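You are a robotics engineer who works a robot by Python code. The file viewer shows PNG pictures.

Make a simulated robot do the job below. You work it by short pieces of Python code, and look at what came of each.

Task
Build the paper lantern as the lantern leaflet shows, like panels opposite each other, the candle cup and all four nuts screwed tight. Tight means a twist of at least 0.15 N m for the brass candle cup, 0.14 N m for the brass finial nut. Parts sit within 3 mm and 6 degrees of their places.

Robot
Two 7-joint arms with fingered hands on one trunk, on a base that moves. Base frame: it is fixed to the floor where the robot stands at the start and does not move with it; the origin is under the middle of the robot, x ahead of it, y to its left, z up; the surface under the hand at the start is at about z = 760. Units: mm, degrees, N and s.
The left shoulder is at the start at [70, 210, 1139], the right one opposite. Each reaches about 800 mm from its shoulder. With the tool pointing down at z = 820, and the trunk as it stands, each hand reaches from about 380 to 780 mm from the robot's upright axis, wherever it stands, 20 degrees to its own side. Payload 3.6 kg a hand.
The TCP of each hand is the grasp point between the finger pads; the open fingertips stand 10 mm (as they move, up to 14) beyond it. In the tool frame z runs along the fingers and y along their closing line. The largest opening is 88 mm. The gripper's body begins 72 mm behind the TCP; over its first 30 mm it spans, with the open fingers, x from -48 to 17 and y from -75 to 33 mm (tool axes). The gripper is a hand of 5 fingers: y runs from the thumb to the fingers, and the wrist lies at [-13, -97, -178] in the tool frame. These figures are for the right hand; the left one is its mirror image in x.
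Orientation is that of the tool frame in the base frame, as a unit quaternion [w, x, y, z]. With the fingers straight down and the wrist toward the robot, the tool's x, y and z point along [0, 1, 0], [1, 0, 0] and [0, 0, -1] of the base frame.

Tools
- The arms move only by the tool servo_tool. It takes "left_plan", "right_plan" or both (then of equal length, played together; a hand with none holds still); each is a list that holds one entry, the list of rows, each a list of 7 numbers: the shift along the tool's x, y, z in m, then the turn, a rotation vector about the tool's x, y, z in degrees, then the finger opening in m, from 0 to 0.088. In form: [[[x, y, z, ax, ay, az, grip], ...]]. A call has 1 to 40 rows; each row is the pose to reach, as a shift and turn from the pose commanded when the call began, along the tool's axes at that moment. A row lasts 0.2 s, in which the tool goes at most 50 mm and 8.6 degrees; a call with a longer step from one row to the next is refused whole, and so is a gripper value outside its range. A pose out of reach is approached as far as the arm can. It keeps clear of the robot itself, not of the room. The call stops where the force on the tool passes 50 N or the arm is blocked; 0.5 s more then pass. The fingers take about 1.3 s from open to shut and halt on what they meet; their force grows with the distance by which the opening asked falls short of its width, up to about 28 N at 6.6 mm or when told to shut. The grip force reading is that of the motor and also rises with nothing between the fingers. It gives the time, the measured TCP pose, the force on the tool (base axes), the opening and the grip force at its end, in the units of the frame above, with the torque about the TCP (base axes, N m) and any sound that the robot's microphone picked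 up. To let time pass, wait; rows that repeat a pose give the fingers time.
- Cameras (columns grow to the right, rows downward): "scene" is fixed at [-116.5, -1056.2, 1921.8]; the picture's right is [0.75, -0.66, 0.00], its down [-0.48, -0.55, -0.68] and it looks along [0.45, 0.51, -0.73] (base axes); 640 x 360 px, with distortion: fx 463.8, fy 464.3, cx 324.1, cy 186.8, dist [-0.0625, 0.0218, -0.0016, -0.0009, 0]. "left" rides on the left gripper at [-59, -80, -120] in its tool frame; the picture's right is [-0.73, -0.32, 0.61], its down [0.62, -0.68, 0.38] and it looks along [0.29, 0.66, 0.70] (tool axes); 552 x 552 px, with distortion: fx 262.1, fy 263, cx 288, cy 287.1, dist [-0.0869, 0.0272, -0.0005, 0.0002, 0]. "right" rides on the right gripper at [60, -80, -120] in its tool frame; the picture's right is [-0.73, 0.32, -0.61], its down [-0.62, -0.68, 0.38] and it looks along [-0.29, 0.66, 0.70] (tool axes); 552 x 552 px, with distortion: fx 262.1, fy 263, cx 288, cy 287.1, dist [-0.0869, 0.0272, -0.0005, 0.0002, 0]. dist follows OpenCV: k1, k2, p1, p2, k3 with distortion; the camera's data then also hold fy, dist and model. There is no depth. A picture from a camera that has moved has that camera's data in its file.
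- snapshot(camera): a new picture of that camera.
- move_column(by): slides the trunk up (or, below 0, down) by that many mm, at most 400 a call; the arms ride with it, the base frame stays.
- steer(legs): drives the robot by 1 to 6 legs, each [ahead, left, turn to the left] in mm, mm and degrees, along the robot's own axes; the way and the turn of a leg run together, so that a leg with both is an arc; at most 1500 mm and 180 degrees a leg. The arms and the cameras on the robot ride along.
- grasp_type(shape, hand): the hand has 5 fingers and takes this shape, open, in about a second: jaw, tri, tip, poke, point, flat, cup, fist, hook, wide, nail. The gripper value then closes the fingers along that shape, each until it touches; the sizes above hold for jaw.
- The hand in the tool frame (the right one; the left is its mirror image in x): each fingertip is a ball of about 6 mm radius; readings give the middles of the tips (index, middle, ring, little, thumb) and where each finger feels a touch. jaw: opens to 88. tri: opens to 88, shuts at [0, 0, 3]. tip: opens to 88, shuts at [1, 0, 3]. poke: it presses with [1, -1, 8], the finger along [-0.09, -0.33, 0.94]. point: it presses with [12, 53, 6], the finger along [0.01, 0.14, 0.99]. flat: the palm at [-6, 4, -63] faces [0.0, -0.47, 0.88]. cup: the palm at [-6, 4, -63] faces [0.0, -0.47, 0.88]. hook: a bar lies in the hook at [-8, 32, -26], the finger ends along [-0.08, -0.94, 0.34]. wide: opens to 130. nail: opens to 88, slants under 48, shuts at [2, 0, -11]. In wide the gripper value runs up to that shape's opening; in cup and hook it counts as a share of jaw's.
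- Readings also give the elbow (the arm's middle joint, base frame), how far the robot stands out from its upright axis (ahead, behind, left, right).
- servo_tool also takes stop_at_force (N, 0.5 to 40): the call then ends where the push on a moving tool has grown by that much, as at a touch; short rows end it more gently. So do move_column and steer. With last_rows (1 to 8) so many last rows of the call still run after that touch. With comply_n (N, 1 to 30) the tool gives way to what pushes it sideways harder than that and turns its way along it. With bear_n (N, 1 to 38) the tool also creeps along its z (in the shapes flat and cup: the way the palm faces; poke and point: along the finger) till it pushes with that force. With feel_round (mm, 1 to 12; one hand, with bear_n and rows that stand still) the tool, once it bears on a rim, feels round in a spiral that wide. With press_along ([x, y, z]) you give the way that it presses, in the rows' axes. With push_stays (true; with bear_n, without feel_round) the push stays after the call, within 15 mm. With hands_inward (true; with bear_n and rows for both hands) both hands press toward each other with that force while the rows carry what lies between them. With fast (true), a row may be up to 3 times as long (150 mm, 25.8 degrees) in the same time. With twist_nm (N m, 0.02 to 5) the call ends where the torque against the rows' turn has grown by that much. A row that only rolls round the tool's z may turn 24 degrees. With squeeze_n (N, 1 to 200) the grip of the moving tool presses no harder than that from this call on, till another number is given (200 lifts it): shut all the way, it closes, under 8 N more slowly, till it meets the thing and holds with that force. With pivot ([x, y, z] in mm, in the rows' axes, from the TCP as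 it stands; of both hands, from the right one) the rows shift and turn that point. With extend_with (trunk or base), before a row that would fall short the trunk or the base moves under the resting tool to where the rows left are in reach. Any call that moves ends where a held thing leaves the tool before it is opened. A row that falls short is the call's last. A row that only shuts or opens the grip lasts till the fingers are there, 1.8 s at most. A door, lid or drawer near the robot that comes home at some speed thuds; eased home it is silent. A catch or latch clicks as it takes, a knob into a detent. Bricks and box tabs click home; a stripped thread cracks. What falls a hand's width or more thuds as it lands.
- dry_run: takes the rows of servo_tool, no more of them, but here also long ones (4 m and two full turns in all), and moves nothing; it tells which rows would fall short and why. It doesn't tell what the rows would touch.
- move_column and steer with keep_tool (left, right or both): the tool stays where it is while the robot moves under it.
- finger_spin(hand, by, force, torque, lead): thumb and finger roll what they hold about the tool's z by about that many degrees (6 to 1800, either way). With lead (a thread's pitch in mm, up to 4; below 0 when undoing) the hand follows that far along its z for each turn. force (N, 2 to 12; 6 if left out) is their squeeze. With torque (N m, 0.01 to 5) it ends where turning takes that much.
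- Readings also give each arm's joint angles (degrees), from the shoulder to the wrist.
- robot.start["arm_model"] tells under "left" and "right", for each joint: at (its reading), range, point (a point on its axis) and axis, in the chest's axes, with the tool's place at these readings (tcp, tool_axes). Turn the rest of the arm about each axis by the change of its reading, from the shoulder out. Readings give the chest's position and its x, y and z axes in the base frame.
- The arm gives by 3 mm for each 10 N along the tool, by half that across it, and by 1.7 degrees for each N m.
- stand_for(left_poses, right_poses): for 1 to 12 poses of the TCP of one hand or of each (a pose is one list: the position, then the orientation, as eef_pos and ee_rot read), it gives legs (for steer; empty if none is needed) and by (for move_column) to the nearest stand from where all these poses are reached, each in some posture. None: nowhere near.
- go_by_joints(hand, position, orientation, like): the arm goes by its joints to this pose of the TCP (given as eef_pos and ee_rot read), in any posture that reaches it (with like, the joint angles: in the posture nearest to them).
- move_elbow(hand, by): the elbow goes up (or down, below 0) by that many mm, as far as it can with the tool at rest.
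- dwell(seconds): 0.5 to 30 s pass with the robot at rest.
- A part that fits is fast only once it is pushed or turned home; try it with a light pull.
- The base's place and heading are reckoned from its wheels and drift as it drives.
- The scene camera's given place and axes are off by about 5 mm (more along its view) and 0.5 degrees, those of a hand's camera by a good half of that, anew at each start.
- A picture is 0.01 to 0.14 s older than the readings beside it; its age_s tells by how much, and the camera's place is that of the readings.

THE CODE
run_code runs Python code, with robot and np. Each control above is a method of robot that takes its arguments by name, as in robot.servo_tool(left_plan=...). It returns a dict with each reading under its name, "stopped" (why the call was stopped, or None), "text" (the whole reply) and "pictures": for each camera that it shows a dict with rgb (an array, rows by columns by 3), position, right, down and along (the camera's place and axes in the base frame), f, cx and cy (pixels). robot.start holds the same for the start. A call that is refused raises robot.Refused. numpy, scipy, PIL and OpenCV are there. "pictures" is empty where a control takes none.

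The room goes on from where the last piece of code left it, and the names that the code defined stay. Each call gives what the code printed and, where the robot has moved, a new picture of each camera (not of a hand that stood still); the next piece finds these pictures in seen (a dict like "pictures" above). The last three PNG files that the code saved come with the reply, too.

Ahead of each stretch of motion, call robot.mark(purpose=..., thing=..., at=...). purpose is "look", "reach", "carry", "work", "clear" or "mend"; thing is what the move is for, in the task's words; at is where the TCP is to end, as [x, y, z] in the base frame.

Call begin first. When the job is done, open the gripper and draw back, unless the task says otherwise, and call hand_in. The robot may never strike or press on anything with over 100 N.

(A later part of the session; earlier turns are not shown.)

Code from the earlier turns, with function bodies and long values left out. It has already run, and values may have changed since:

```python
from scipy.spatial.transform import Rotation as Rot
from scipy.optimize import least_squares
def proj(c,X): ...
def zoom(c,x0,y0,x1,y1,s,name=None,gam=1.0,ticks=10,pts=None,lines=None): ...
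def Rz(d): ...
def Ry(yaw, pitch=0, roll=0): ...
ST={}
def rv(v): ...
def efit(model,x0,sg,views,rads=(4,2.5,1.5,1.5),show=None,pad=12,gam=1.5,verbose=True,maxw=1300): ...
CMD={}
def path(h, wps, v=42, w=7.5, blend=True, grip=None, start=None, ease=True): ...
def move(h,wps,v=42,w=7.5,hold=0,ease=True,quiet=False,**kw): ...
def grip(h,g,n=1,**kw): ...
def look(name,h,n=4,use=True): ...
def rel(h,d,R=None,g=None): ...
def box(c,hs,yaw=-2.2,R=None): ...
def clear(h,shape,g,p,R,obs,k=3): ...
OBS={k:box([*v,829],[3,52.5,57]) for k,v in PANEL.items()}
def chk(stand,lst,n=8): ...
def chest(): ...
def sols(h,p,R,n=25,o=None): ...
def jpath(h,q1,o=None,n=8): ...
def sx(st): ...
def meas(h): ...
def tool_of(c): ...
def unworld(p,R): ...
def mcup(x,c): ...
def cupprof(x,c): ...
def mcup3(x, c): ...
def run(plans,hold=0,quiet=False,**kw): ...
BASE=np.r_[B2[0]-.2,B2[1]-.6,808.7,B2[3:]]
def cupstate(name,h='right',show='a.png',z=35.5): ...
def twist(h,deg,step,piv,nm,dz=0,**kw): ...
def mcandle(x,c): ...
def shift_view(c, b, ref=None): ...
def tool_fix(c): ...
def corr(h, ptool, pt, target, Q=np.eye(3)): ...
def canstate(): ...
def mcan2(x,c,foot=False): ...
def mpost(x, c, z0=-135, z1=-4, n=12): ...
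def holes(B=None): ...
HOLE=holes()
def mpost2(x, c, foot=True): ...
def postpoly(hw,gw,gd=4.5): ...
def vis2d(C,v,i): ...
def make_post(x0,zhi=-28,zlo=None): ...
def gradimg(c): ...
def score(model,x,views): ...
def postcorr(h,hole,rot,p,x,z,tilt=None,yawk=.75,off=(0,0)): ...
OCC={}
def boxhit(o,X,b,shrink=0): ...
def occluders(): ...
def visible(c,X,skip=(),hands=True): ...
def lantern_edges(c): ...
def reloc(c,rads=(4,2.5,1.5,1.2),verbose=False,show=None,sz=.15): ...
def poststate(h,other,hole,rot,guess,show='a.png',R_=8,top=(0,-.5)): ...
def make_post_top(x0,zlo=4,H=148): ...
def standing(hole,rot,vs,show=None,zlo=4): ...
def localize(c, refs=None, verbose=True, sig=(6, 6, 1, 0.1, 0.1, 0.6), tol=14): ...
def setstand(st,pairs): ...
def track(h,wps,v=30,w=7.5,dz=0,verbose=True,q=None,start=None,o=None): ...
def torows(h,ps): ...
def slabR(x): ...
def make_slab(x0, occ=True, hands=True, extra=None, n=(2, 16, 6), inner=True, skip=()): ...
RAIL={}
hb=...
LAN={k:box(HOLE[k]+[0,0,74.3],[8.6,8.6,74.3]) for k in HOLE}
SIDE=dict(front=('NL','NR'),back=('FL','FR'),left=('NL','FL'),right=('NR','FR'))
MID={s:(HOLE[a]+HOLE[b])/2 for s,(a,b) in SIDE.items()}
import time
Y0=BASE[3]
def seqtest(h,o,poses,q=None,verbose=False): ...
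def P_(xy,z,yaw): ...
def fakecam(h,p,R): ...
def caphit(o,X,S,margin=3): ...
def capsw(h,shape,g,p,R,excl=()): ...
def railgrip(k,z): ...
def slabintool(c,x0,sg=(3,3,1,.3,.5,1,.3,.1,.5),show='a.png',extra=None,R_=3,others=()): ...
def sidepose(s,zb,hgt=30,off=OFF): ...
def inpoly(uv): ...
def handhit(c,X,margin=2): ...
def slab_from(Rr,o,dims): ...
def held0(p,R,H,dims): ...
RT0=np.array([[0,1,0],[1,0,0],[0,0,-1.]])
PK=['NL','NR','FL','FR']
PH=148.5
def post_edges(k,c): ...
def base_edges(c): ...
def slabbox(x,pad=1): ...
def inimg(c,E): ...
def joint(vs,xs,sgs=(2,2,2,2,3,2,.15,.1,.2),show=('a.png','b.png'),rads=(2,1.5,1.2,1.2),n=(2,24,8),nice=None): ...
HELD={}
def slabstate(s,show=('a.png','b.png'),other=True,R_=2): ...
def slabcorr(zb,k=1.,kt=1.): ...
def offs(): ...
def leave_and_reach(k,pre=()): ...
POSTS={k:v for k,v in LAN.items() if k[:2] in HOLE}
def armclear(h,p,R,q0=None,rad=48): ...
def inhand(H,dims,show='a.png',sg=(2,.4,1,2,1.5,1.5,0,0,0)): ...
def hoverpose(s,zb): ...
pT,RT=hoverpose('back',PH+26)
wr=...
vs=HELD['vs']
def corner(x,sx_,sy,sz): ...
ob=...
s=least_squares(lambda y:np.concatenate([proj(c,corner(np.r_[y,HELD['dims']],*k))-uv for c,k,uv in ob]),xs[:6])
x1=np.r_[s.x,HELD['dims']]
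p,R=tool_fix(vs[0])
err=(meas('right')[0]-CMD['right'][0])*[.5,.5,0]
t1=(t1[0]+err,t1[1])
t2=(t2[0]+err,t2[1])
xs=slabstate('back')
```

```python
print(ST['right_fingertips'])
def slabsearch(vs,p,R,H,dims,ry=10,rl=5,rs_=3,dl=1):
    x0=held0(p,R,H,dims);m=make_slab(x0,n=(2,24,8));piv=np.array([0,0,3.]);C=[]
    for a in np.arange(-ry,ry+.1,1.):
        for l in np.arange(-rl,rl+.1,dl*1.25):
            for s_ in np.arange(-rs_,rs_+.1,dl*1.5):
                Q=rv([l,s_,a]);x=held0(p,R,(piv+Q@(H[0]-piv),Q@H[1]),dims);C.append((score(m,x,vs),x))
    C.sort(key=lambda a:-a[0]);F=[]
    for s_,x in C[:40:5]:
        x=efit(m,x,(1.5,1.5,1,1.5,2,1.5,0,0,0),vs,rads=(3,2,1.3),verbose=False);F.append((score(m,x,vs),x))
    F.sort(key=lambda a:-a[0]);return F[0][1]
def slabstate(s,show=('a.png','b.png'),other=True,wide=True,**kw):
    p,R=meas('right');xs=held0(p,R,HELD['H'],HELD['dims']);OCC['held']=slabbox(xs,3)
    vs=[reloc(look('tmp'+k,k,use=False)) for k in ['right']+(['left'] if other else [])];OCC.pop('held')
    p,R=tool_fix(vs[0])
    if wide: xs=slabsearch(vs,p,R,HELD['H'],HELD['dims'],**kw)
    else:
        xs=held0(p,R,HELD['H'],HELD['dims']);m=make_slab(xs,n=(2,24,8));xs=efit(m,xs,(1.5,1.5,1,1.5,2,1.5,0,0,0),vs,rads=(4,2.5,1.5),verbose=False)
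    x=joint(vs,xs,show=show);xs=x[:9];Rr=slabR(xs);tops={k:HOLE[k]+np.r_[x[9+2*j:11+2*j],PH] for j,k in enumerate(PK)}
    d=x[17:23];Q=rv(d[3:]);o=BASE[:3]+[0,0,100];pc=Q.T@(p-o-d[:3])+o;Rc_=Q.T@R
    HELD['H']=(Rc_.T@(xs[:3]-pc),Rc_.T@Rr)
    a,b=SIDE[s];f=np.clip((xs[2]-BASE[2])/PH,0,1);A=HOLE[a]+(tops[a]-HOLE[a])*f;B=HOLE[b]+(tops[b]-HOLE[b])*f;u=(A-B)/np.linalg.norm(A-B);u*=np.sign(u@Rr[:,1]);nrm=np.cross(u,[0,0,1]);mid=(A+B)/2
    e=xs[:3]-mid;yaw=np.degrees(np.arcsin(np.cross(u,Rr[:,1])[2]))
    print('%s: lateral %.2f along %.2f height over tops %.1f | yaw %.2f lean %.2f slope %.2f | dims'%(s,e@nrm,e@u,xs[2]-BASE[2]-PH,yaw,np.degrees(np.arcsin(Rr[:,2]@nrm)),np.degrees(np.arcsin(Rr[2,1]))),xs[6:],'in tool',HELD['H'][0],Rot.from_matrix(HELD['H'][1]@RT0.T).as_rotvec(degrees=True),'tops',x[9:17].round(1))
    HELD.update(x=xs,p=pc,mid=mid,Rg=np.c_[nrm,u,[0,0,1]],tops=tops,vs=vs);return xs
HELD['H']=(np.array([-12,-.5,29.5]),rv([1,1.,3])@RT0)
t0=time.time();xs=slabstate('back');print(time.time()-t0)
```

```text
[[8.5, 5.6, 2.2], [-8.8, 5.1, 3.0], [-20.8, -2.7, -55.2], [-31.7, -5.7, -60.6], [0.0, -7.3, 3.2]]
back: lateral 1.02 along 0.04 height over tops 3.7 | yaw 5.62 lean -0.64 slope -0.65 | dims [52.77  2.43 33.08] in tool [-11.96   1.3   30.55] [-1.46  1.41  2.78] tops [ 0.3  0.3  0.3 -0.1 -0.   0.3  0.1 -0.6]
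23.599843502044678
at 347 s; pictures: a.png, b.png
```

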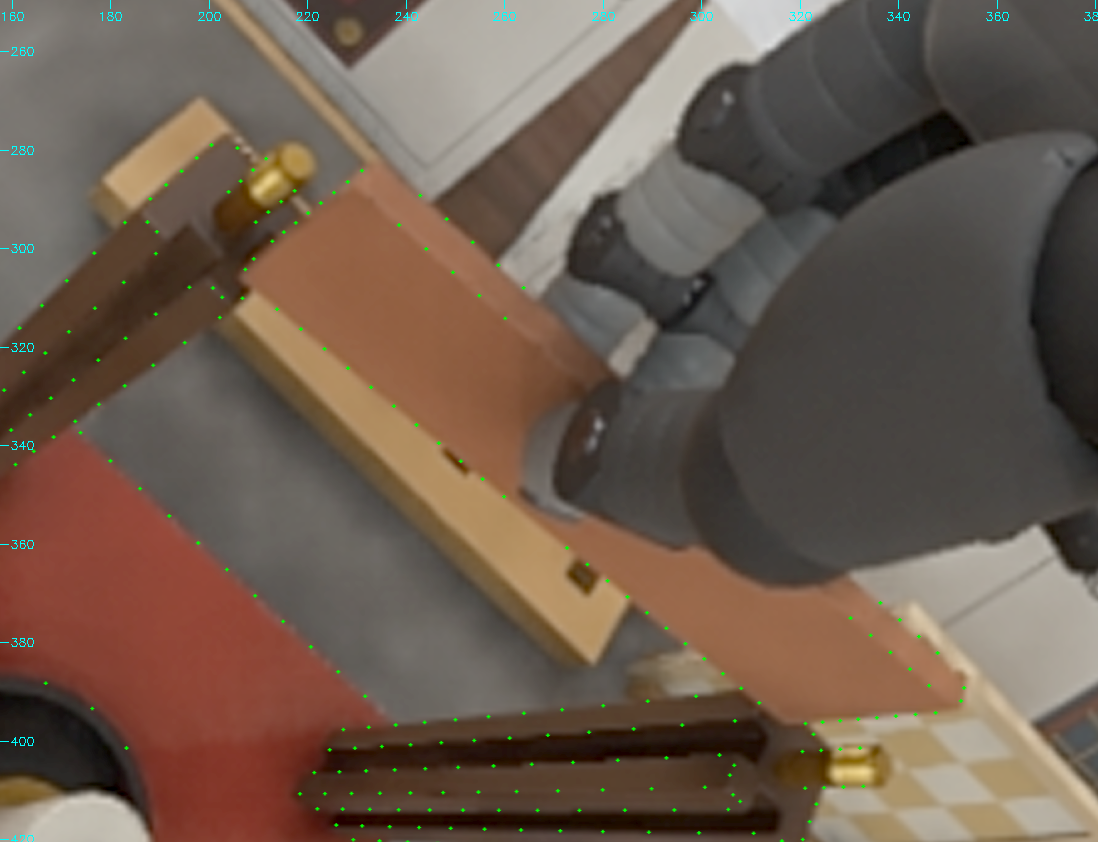

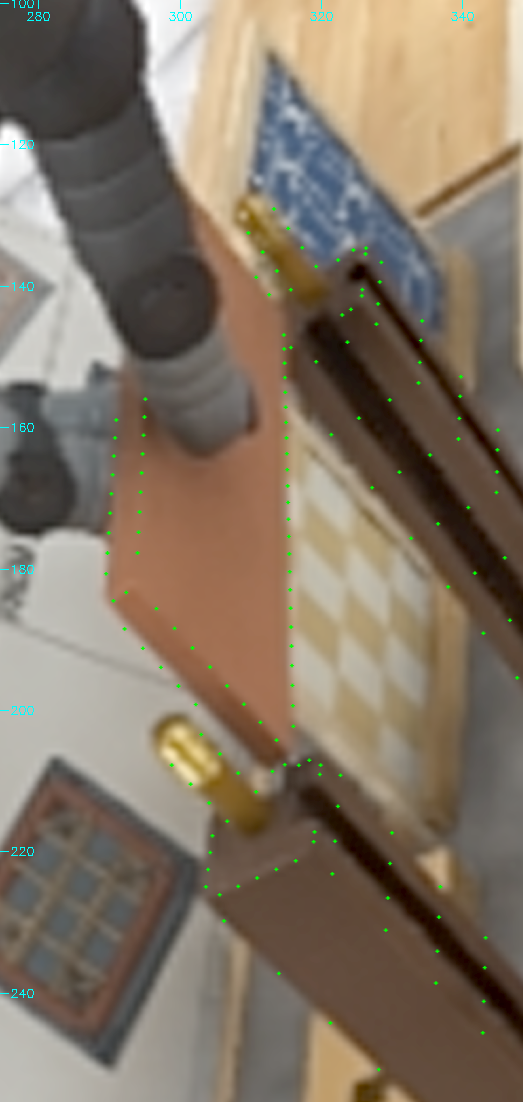

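```python
t=slabcorr(PH+2.8)
r=move('right',[t],v=2,w=2,ease=False,stop_at_force=2.5);print(ST['right_fingertips'])
xs=slabstate('back',ry=7,rl=2.5,rs_=1.5)
```

```text
t 348.3 stopped: None {}
right pos [ 554.23 -330.52  992.84] dcmd [-0.54 -0.24 -0.26] drot [-0.24  0.08 -0.08] F [0.4, -0.8, -0.2] M [0.0, -0.01, 0.03] w 0.0 gf 14.4 
   q [84.6, 22.5, -104.7, 97.7, 45.7, -65.9, 81.1] elbow [329.2, -595.9, 1256.4]
  | right_touch: [[7.4, 1.5, 3.5], [-7.9, 1.5, 2.4], -, -, [-0.9, -3.2, 3.3]]
  | right joints allow a turn about the tool's z of: [80.0, -120.0]
[[8.5, 5.6, 2.2], [-8.8, 5.1, 3.0], [-20.8, -2.7, -55.2], [-31.7, -5.7, -60.6], [0.0, -7.3, 3.2]]
back: lateral -0.05 along -0.15 height over tops 3.8 | yaw 0.12 lean -0.14 slope -0.17 | dims [52.81  2.42 33.14] in tool [-11.89   1.27  30.52] [-1.69  1.46  2.63] tops [ 0.2  0.4  0.2 -0.2  0.   0.4 -0.  -0.6]
at 348 s; pictures: scene, right, a.png, b.png
```

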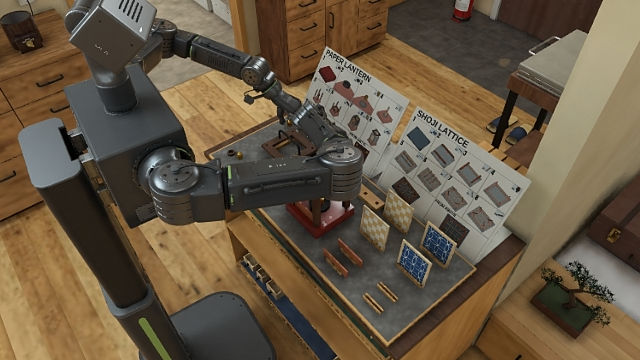

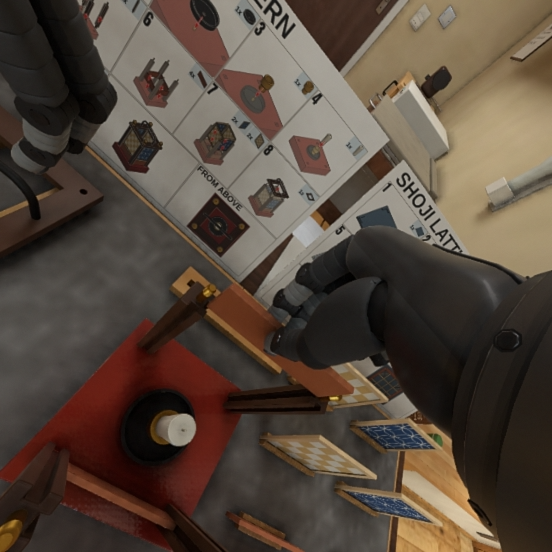

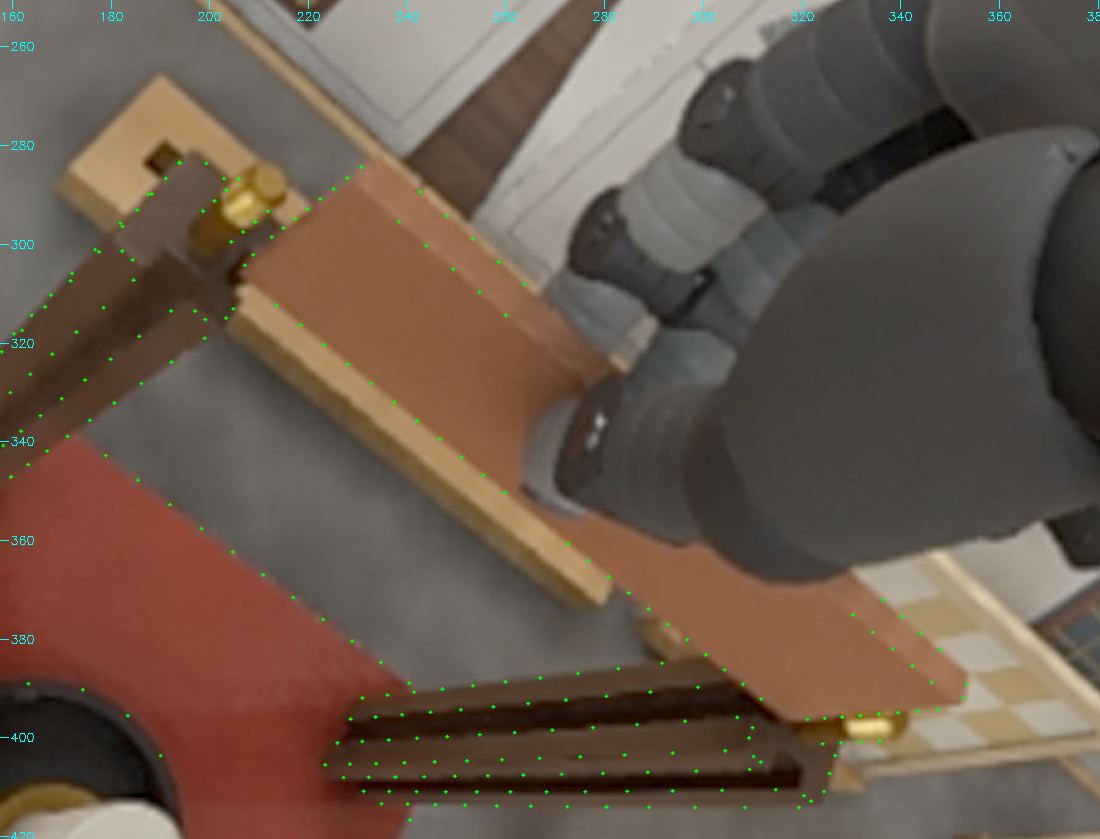

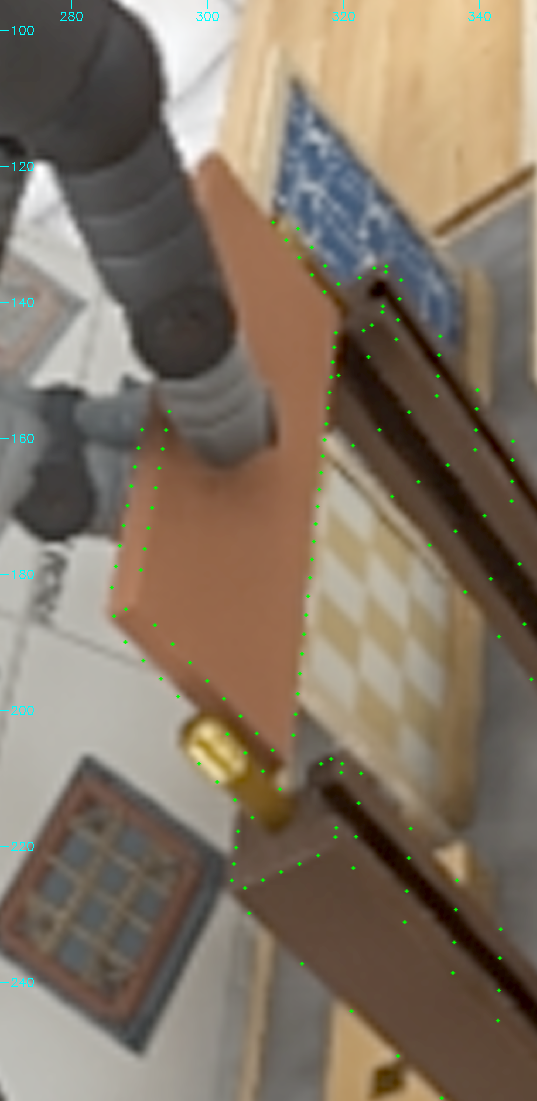

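```python
p0,R0c=CMD['right']
r=run({'right':[(p0+[0,0,-1.3*i],R0c,0) for i in range(1,9)]},stop_at_force=2);print(ST['right_fingertips'])
xs=slabstate('back',wide=False)
for z in(45,50,55,62,70): print(z,clear('right','tri',12,np.r_[CMD['right'][0][:2],BASE[2]+z],R0c,POSTS,2),armclear('right',np.r_[CMD['right'][0][:2],BASE[2]+z],R0c))
```

```text
t 350.2 stopped: None {}
right pos [ 553.63 -330.42  981.84] dcmd [-1.13 -0.14 -0.86] drot [-0.4   0.08  0.09] F [0.2, -0.4, 0.6] M [-0.01, 0.0, 0.02] w 0.0 gf 14.2 
   q [84.4, 22.0, -106.0, 96.9, 45.0, -64.8, 82.0] elbow [328.9, -591.5, 1254.7]
  | right_touch: [[7.8, 2.7, 3.6], [-7.7, 2.1, 3.3], -, -, [0.0, -3.3, 3.1]]
  | right joints allow a turn about the tool's z of: [80.0, -120.0]
[[8.5, 5.6, 2.2], [-8.8, 5.1, 3.0], [-20.8, -2.7, -55.2], [-31.7, -5.7, -60.6], [0.0, -7.3, 3.2]]
back: lateral 0.15 along 0.10 height over tops -6.1 | yaw 0.21 lean -0.07 slope -0.11 | dims [52.78  2.39 33.12] in tool [-11.96   1.31  30.58] [-1.63  1.56  2.5 ] tops [ 0.2  0.5  0.2 -0.1 -0.1  0.2 -0.  -0.8]
45 [(9.8, 'NLs', 'cam'), (14.2, 'NL', 'cam')] ((np.float64(23.9), 'NR'), array([ 300., -563., 1140.]), 23)
50 [(10.9, 'NLs', 'cam'), (15.4, 'FR', 'palm')] ((np.float64(28.3), 'NR'), array([ 302., -564., 1143.]), 22)
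55 [(12.8, 'NLs', 'cam'), (15.4, 'FR', 'palm')] ((np.float64(32.7), 'NR'), array([ 303., -566., 1147.]), 22)
62 [(15.4, 'FR', 'palm'), (16.5, 'NLs', 'cam')] ((np.float64(39.0), 'NR'), array([ 305., -568., 1152.]), 21)
70 [(15.4, 'FR', 'palm'), (19.0, 'FL', 'palm')] ((np.float64(46.2), 'NR'), array([ 307., -571., 1158.]), 21)
at 350 s; pictures: scene, right, a.png, b.png
```

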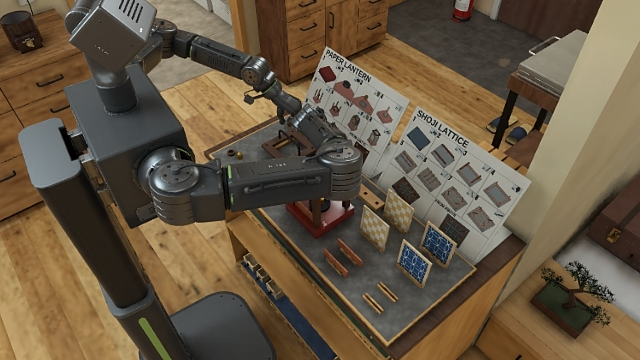

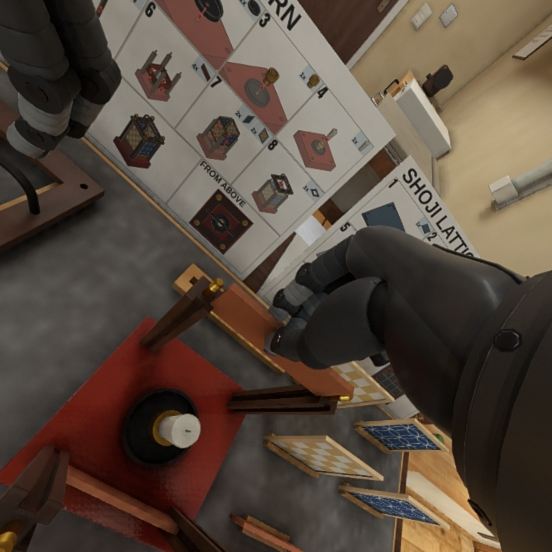

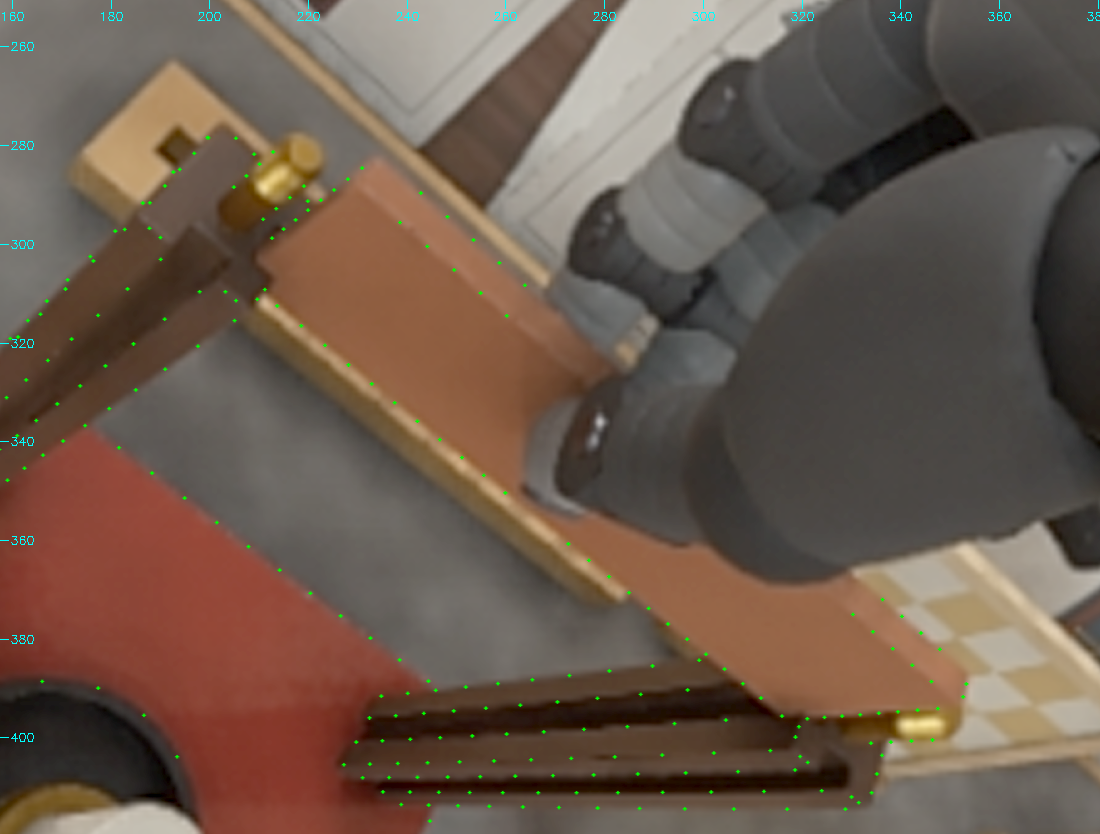

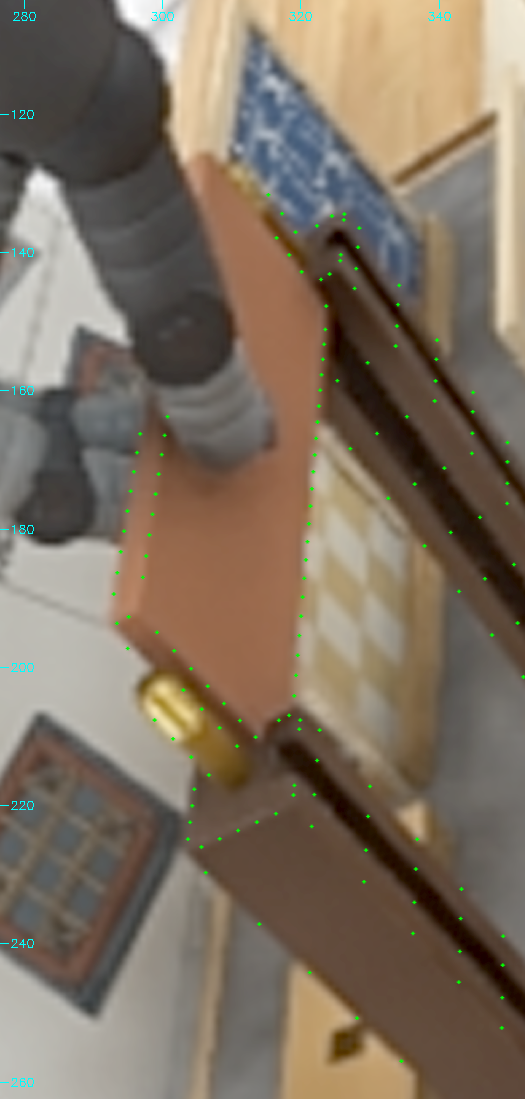

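```python
p0=CMD['right'][0]
r=move('right',[rel('right',[0,0,BASE[2]+60-p0[2]])],v=5,ease=False,stop_at_force=3)
cL=look('L28','left',use=False);zoom(cL,270,0,552,330,3.6,'b.png',1.5,20)
for z in(31,38,45): print(z,clear('right','tri',12,np.r_[CMD['right'][0][:2],BASE[2]+z],R0c,LAN,5),armclear('right',np.r_[CMD['right'][0][:2],BASE[2]+z],R0c))
```

```text
t 355.5 stopped: None {}
right pos [ 555.15 -331.61  868.24] dcmd [ 0.38 -1.32 -0.46] drot [-0.4   0.08  0.09] F [-0.2, 1.2, 0.1] M [0.02, -0.01, 0.03] w 0.1 gf 14.3 
   q [72.0, 17.2, -110.5, 83.3, 33.5, -55.2, 85.8] elbow [322.6, -563.2, 1188.0]
  | right_touch: [[7.3, 2.6, 3.3], [-11.3, 2.0, 3.5], -, -, [-2.5, -2.8, 3.2]]
  | right joints allow a turn about the tool's z of: [80.0, -40.0]
31 [(-2.3, 'candle', 'thumb'), (5.2, 'NL', 'cam'), (9.5, 'NLs', 'cam'), (9.6, 'wick', 'thumb'), (14.6, 'NRs', 'wrist')] ((np.float64(11.6), 'NR'), array([ 296., -558., 1129.]), 24)
38 [(-2.2, 'candle', 'thumb'), (9.1, 'wick', 'thumb'), (9.2, 'NL', 'cam'), (9.5, 'NLs', 'cam'), (15.4, 'FR', 'palm')] ((np.float64(17.7), 'NR'), array([ 298., -561., 1134.]), 23)
45 [(0.2, 'candle', 'thumb'), (9.1, 'wick', 'thumb'), (9.8, 'NLs', 'cam'), (14.2, 'NL', 'cam'), (15.4, 'FR', 'palm')] ((np.float64(23.8), 'NR'), array([ 300., -563., 1139.]), 23)
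at 356 s; pictures: scene, right, b.png
```

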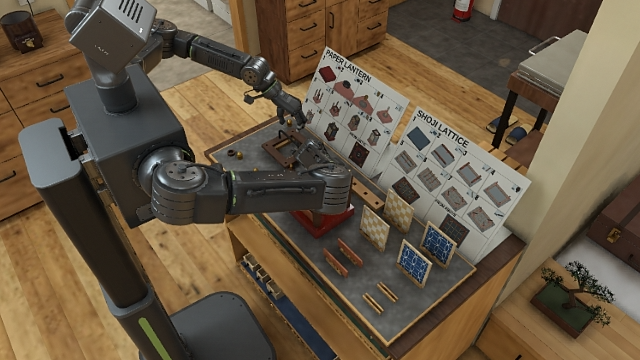

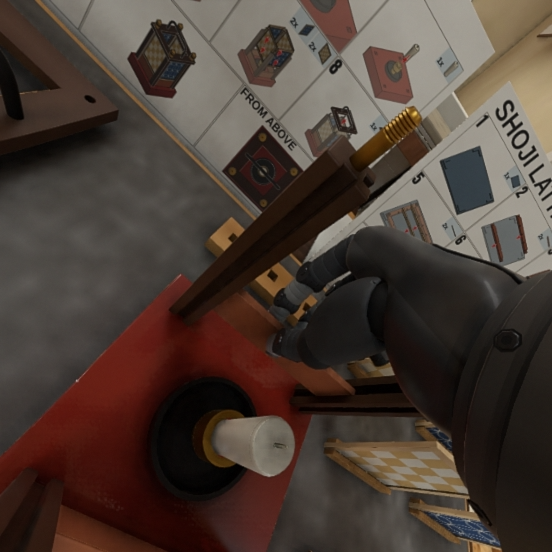

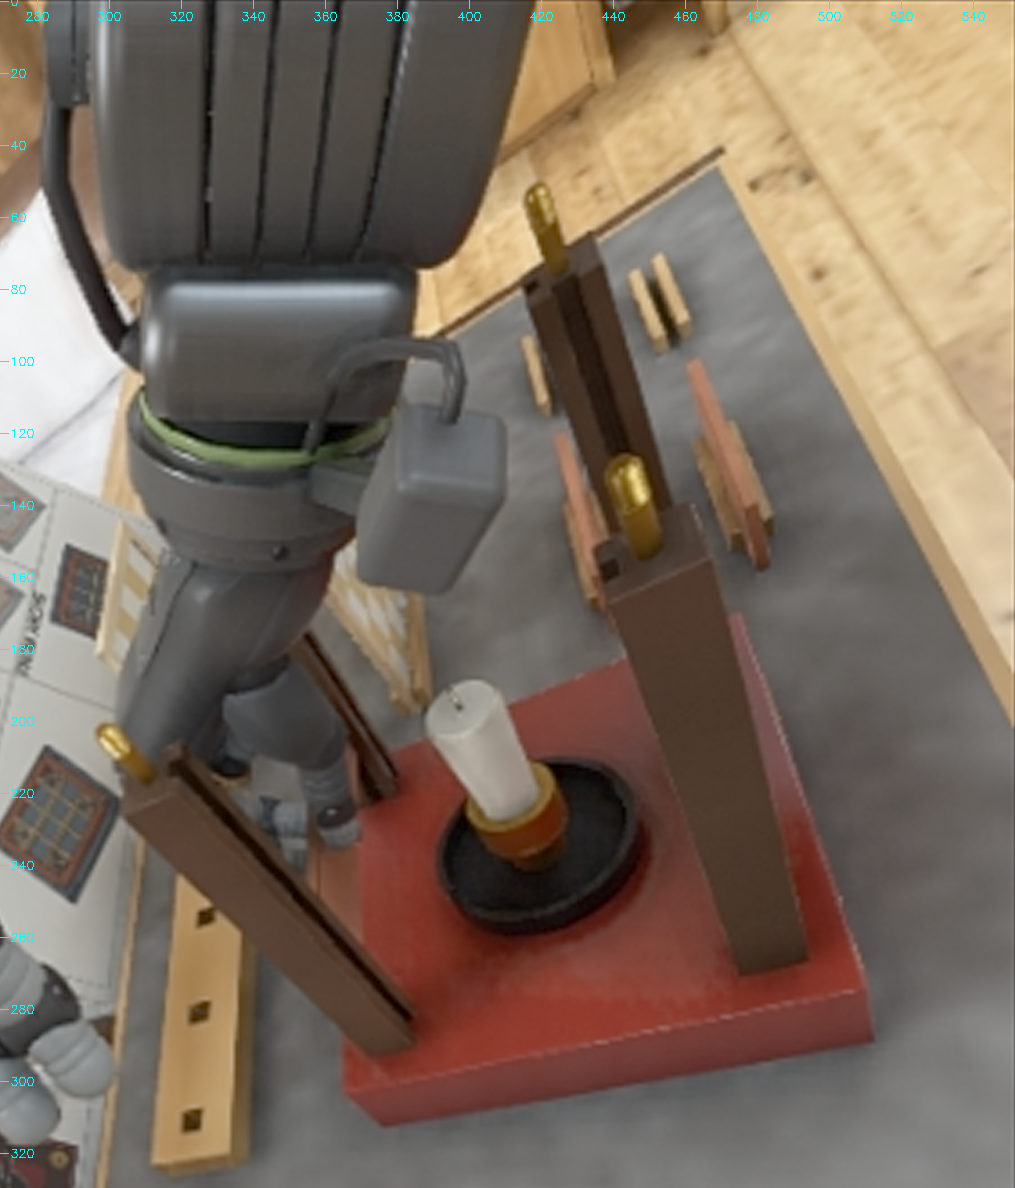

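```python
r=move('right',[rel('right',[0,.5,-15])],v=4,ease=False,stop_at_force=3)
robot.mark(purpose='clear',thing='rail',at=list(map(float,np.r_[CMD['right'][0][:2],1003])))
r=grip('right',12,squeeze_n=200);print([l for l in r['text'].split('\n') if 'sound' in l or 'hear' in l])
r=move('right',[rel('right',[0,0,20])],v=10,ease=False,stop_at_force=4)
cL=look('L29','left',use=False);zoom(cL,270,100,480,330,5,'b.png',1.5,20)
```

```text
t 356.8 stopped: None {}
right pos [ 554.25 -330.51  853.94] dcmd [-0.52 -0.72  0.24] drot [-0.4   0.08  0.09] F [-0.2, 2.4, 0.4] M [-0.03, -0.01, -0.01] w 0.0 gf 14.2 
   q [70.2, 16.2, -110.6, 80.8, 32.3, -54.0, 85.9] elbow [320.2, -555.8, 1180.9]
  | right_touch: [[6.6, 2.8, 3.1], [-8.5, 2.3, 2.4], -, -, [-2.4, -3.2, 2.8]]
  | right joints allow a turn about the tool's z of: [70.0, -40.0]
t 358.2 stopped: None {}
right pos [ 554.05 -330.11  853.94] dcmd [-0.72 -0.32  0.24] drot [-0.4   0.08  0.09] F [0.3, 0.4, 0.6] M [-0.02, 0.0, 0.0] w 13.2 gf 0.0 
   q [70.2, 16.1, -110.6, 80.8, 32.2, -54.1, 86.0] elbow [323.9, -560.2, 1178.7]
  | left_mean force: [-0.09, 0.05, -0.18]
  | right_mean force: [-0.08, 0.69, 0.18]
  | right joints allow a turn about the tool's z of: [70.0, -40.0]
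[]
t 359.5 stopped: None {}
right pos [ 552.05 -331.92  873.14] dcmd [-2.72 -2.13 -0.56] drot [-0.4  -0.08  0.09] F [0.6, 0.0, 1.0] M [-0.01, -0.03, -0.01] w 13.3 gf 0.1 
   q [72.5, 17.4, -110.6, 84.4, 33.6, -55.8, 86.2] elbow [323.2, -564.6, 1194.4]
  | right joints allow a turn about the tool's z of: [80.0, -40.0]
at 360 s; pictures: scene, right, b.png
```

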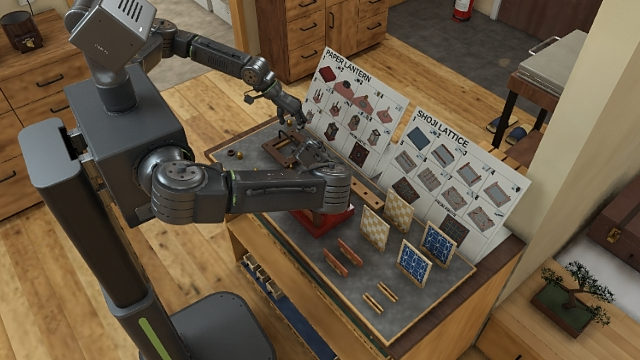

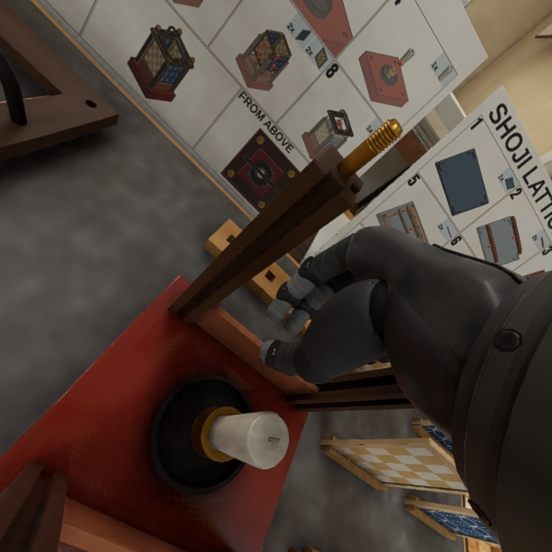

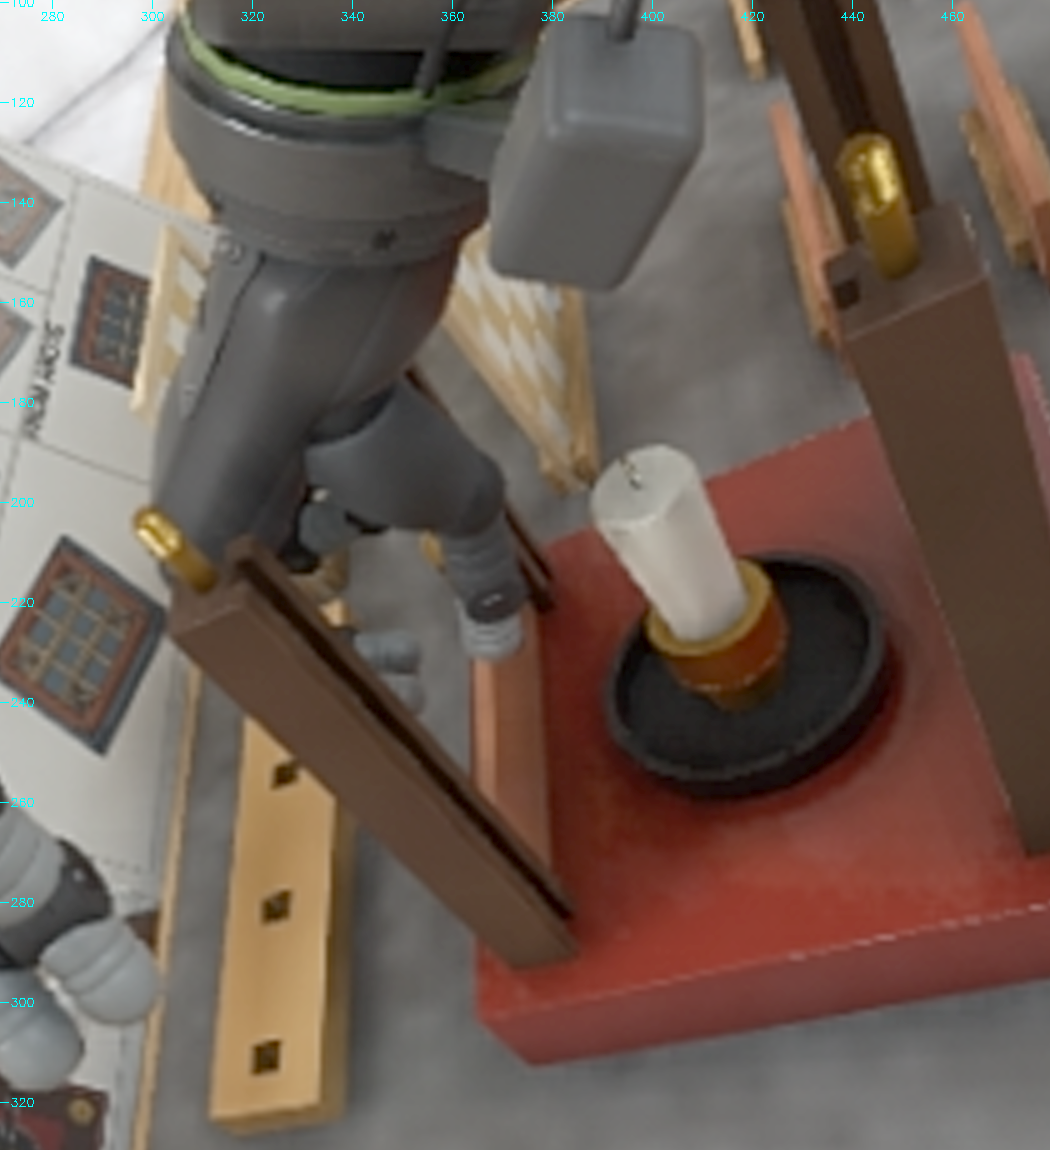

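```python
def placed_occ(s,z0,z1,name): OCC[name]=box(MID[s]+[0,0,(z0+z1)/2],[3,50,(z1-z0)/2+.5],BASE[3]+(0 if s in('front','back') else 90))
placed_occ('front',0,33,'r_front');placed_occ('back',0,33,'r_back')
p0,R0c=CMD['right'];p,R=railgrip('B',832)
wr=[(np.r_[p0[:2],1003.],R0c,14),(np.array([535,-375,1018.]),R,16),(np.array([480,-480,1005.]),R,18),(p+[4,0,110],R,20),(p+[0,0,40],R,20),(p,R,20)]
print(track('right',wr,verbose=False),min(clear('right','tri',g_,pp,RR,{**POSTS,**OBS},1)[0] for pp,RR,g_ in path('right',wr,v=10)[12:]))
robot.mark(purpose='reach',thing='rail',at=list(map(float,railgrip('B',802)[0])))
r=move('right',wr,v=30)
cR=look('R30','right')
x=slabintool(cR,RAIL['B'],extra=hb(RAIL['B']))
```

```text
(np.float64(0.0), np.float64(14.2), array([ 33,  52, -72, 103,  15, -49,  65])) (28.0, 'FRs', 'f1')
t 364.1 stopped: None {}
right pos [ 451.91 -516.36  832.31] dcmd [ 0.35 -1.    0.31] drot [-0.16 -0.   -0.11] F [-0.5, 0.0, -0.6] M [0.02, -0.01, 0.0] w 20.1 gf 0.2 
   q [65.5, 51.2, -114.2, 104.3, 11.4, -45.5, 93.1] elbow [204.7, -704.8, 1194.7]
  | right joints allow a turn about the tool's z of: [120.0, -340.0]
fit [ 451.85 -525.38  774.36    0.1    -0.27   -2.3    52.8     2.39   32.86] sd [0.54 0.35 0.96 0.29 0.39 0.34 0.3  0.06 0.41] med res 0.11 n 24 / 24
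top in tool [-9.68  0.76 26.18] yaw rel -0.05
at 364 s; pictures: scene, right, a.png
```

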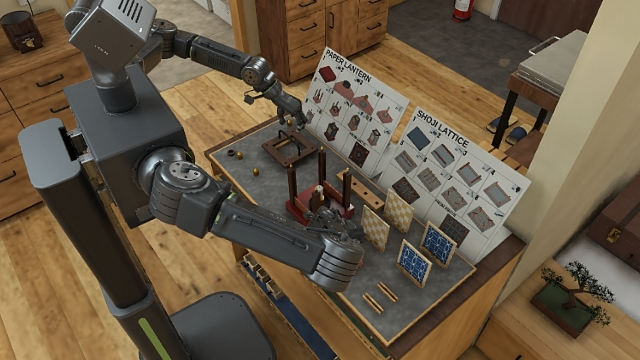

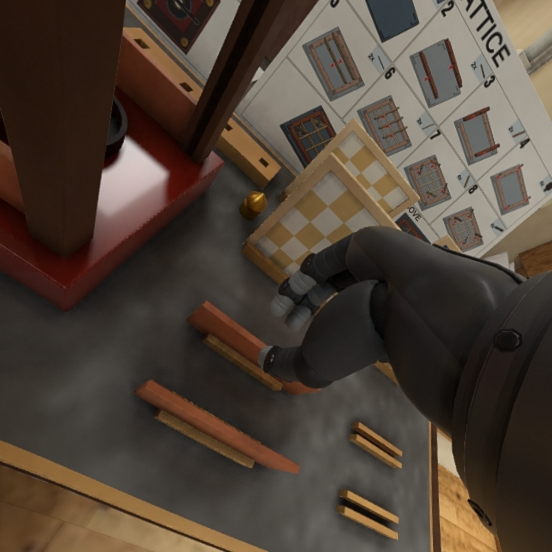

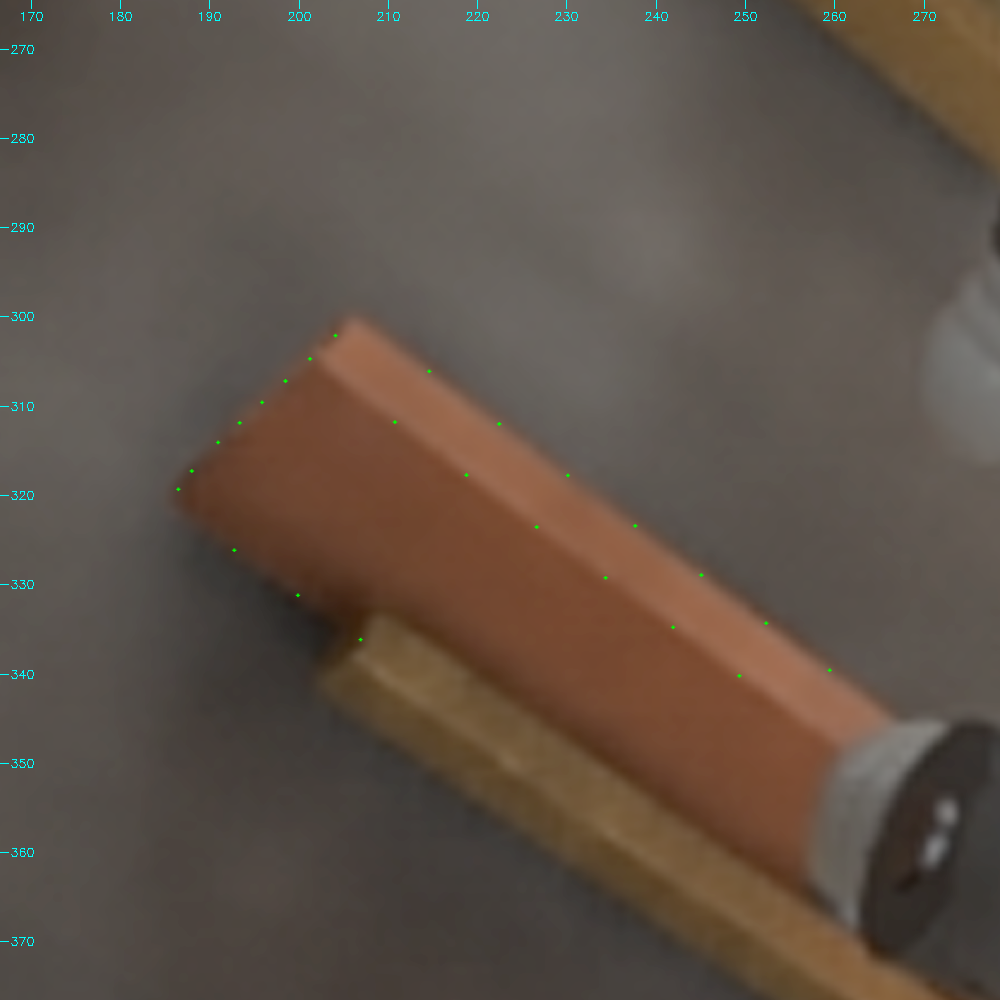

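```python
RAIL['B']=x
r=move('right',[rel('right',[.2,.5,-31.5],g=16)],v=10,stop_at_force=4)
cR=look('tmpr','right',use=False);x=slabintool(cR,RAIL['B'],extra=hb(RAIL['B']),show=None)
r=grip('right',1.2,squeeze_n=200);print(ST['right_fingertips'])
```

```text
t 366.0 stopped: None {}
right pos [ 451.11 -516.36  799.81] dcmd [-0.64 -1.5  -0.69] drot [ 0.01  0.15 -0.11] F [0.7, 0.2, -0.3] M [-0.01, 0.02, -0.02] w 14.3 gf 0.0 
   q [60.6, 48.2, -112.8, 97.7, 7.6, -42.8, 95.4] elbow [211.6, -695.6, 1173.2]
  | right joints allow a turn about the tool's z of: [120.0, -340.0]
fit [ 451.56 -525.62  774.2     0.2    -0.31   -2.28   52.8     2.32   32.82] sd [0.59 0.34 0.92 0.26 0.4  0.35 0.3  0.05 0.37] med res 0.06 n 24 / 24
top in tool [-9.55 -1.31 -8.35] yaw rel -0.06
t 367.7 stopped: None {}
right pos [ 451.41 -516.16  799.71] dcmd [-0.34 -1.3  -0.79] drot [ 0.01 -0.01 -0.11] F [0.4, -0.3, 0.6] M [0.0, -0.02, 0.01] w 0.0 gf 27.7 
   q [60.5, 48.2, -112.7, 97.7, 7.5, -42.8, 95.4] elbow [208.9, -697.5, 1173.6]
  | left_mean force: [0.09, -0.03, -0.04]
  | right_mean force: [0.44, 0.01, 0.26]
  | right_touch: [[7.1, 2.3, 3.1], [-6.5, 2.4, 2.5], -, -, [0.3, -1.7, 2.7]]
  | right joints allow a turn about the tool's z of: [120.0, -340.0]
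[[7.0, 5.9, 3.2], [-6.7, 6.4, 2.8], [-21.3, -6.3, -51.9], [-29.5, -5.6, -56.7], [0.6, -4.8, 1.4]]
at 368 s; pictures: scene, right
```

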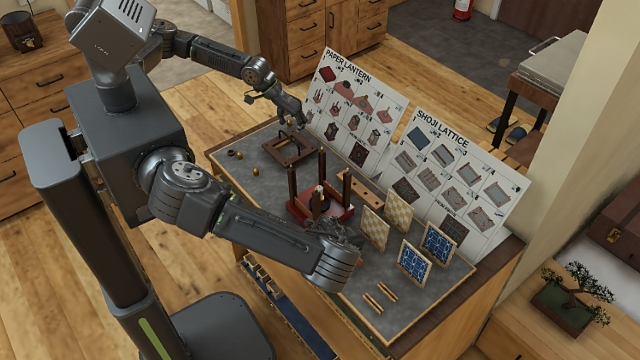

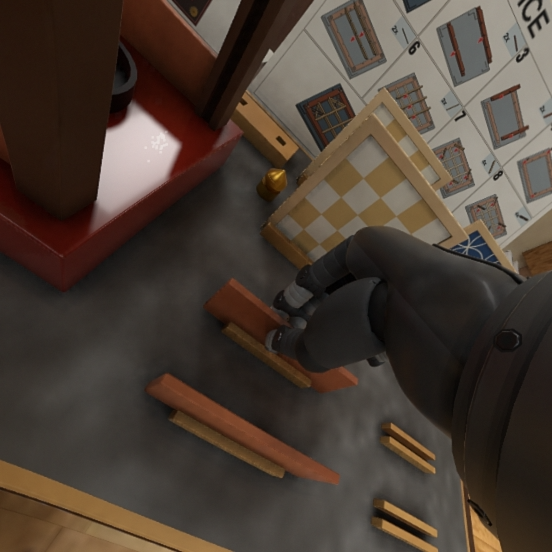

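```python
HELD['H']=(np.array([-9.8,0,26.5]),rv([1.5,1.,0])@RT0)
robot.mark(purpose='carry',thing='rail',at=list(map(float,sidepose('right',0)[0])))
r=move('right',[rel('right',[0,0,14])],v=5,stop_at_force=6,ease=False)
pT,RT=hoverpose('right',PH+27)
wr=[(np.array([455,-520,900.]),Ry(Y0+12)),(np.array([465,-500,985.]),Ry(Y0+45)),(np.array([478,-445,1022.]),Ry(Y0+75)),(pT+[0,-8,8],RT),(pT,RT)]
print(track('right',wr,verbose=False))
if not r['stopped']:
    r=move('right',wr,v=32,w=6.5);print(ST['right_fingertips'])
    xs=slabstate('right',ry=7)
```

```text
t 369.0 stopped: None {}
right pos [ 452.51 -515.56  814.31] dcmd [ 0.75 -0.7  -0.19] drot [-0.16 -0.   -0.11] F [-0.1, -1.0, -0.1] M [0.01, -0.03, 0.01] w 0.0 gf 28.2 
   q [62.1, 49.7, -112.6, 100.8, 9.3, -44.3, 93.9] elbow [205.0, -701.4, 1178.9]
  | right_touch: [[6.6, 2.7, 3.2], [-7.0, 3.2, 3.6], -, -, [0.0, -1.7, 2.6]]
  | right joints allow a turn about the tool's z of: [110.0, -340.0]
(np.float64(0.0), np.float64(20.6), array([ 70,  43, -81,  95, 105, -59, -54]))
t 372.8 stopped: None {}
right pos [ 484.69 -396.7  1008.92] dcmd [ 0.31 -0.02 -1.59] drot [ 0.02 -0.01 -0.13] F [0.4, 1.7, 0.3] M [-0.01, -0.02, 0.02] w 0.0 gf 27.8 
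   q [86.1, 42.2, -105.4, 94.6, 119.1, -46.4, -60.1] elbow [269.1, -678.5, 1277.7]
  | right_touch: [[8.3, 1.8, 3.2], [-7.2, 3.2, 3.3], -, -, [0.1, -2.0, 1.7]]
  | right joints allow a turn about the tool's z of: [20.0, -80.0]
[[7.9, 5.7, 3.1], [-6.7, 6.4, 2.8], [-20.9, -4.3, -55.1], [-31.4, -4.7, -59.3], [0.6, -4.8, 1.4]]
right: lateral -1.58 along -1.12 height over tops 24.1 | yaw 2.22 lean 5.35 slope -1.02 | dims [52.52  2.49 32.91] in tool [-9.8  -1.45 25.77] [ 6.83 -0.11 -2.55] tops [-0.1  0.3  0.1 -0.1 -0.2  0.2  0.1 -0.3]
at 373 s; pictures: scene, right, a.png, b.png
```

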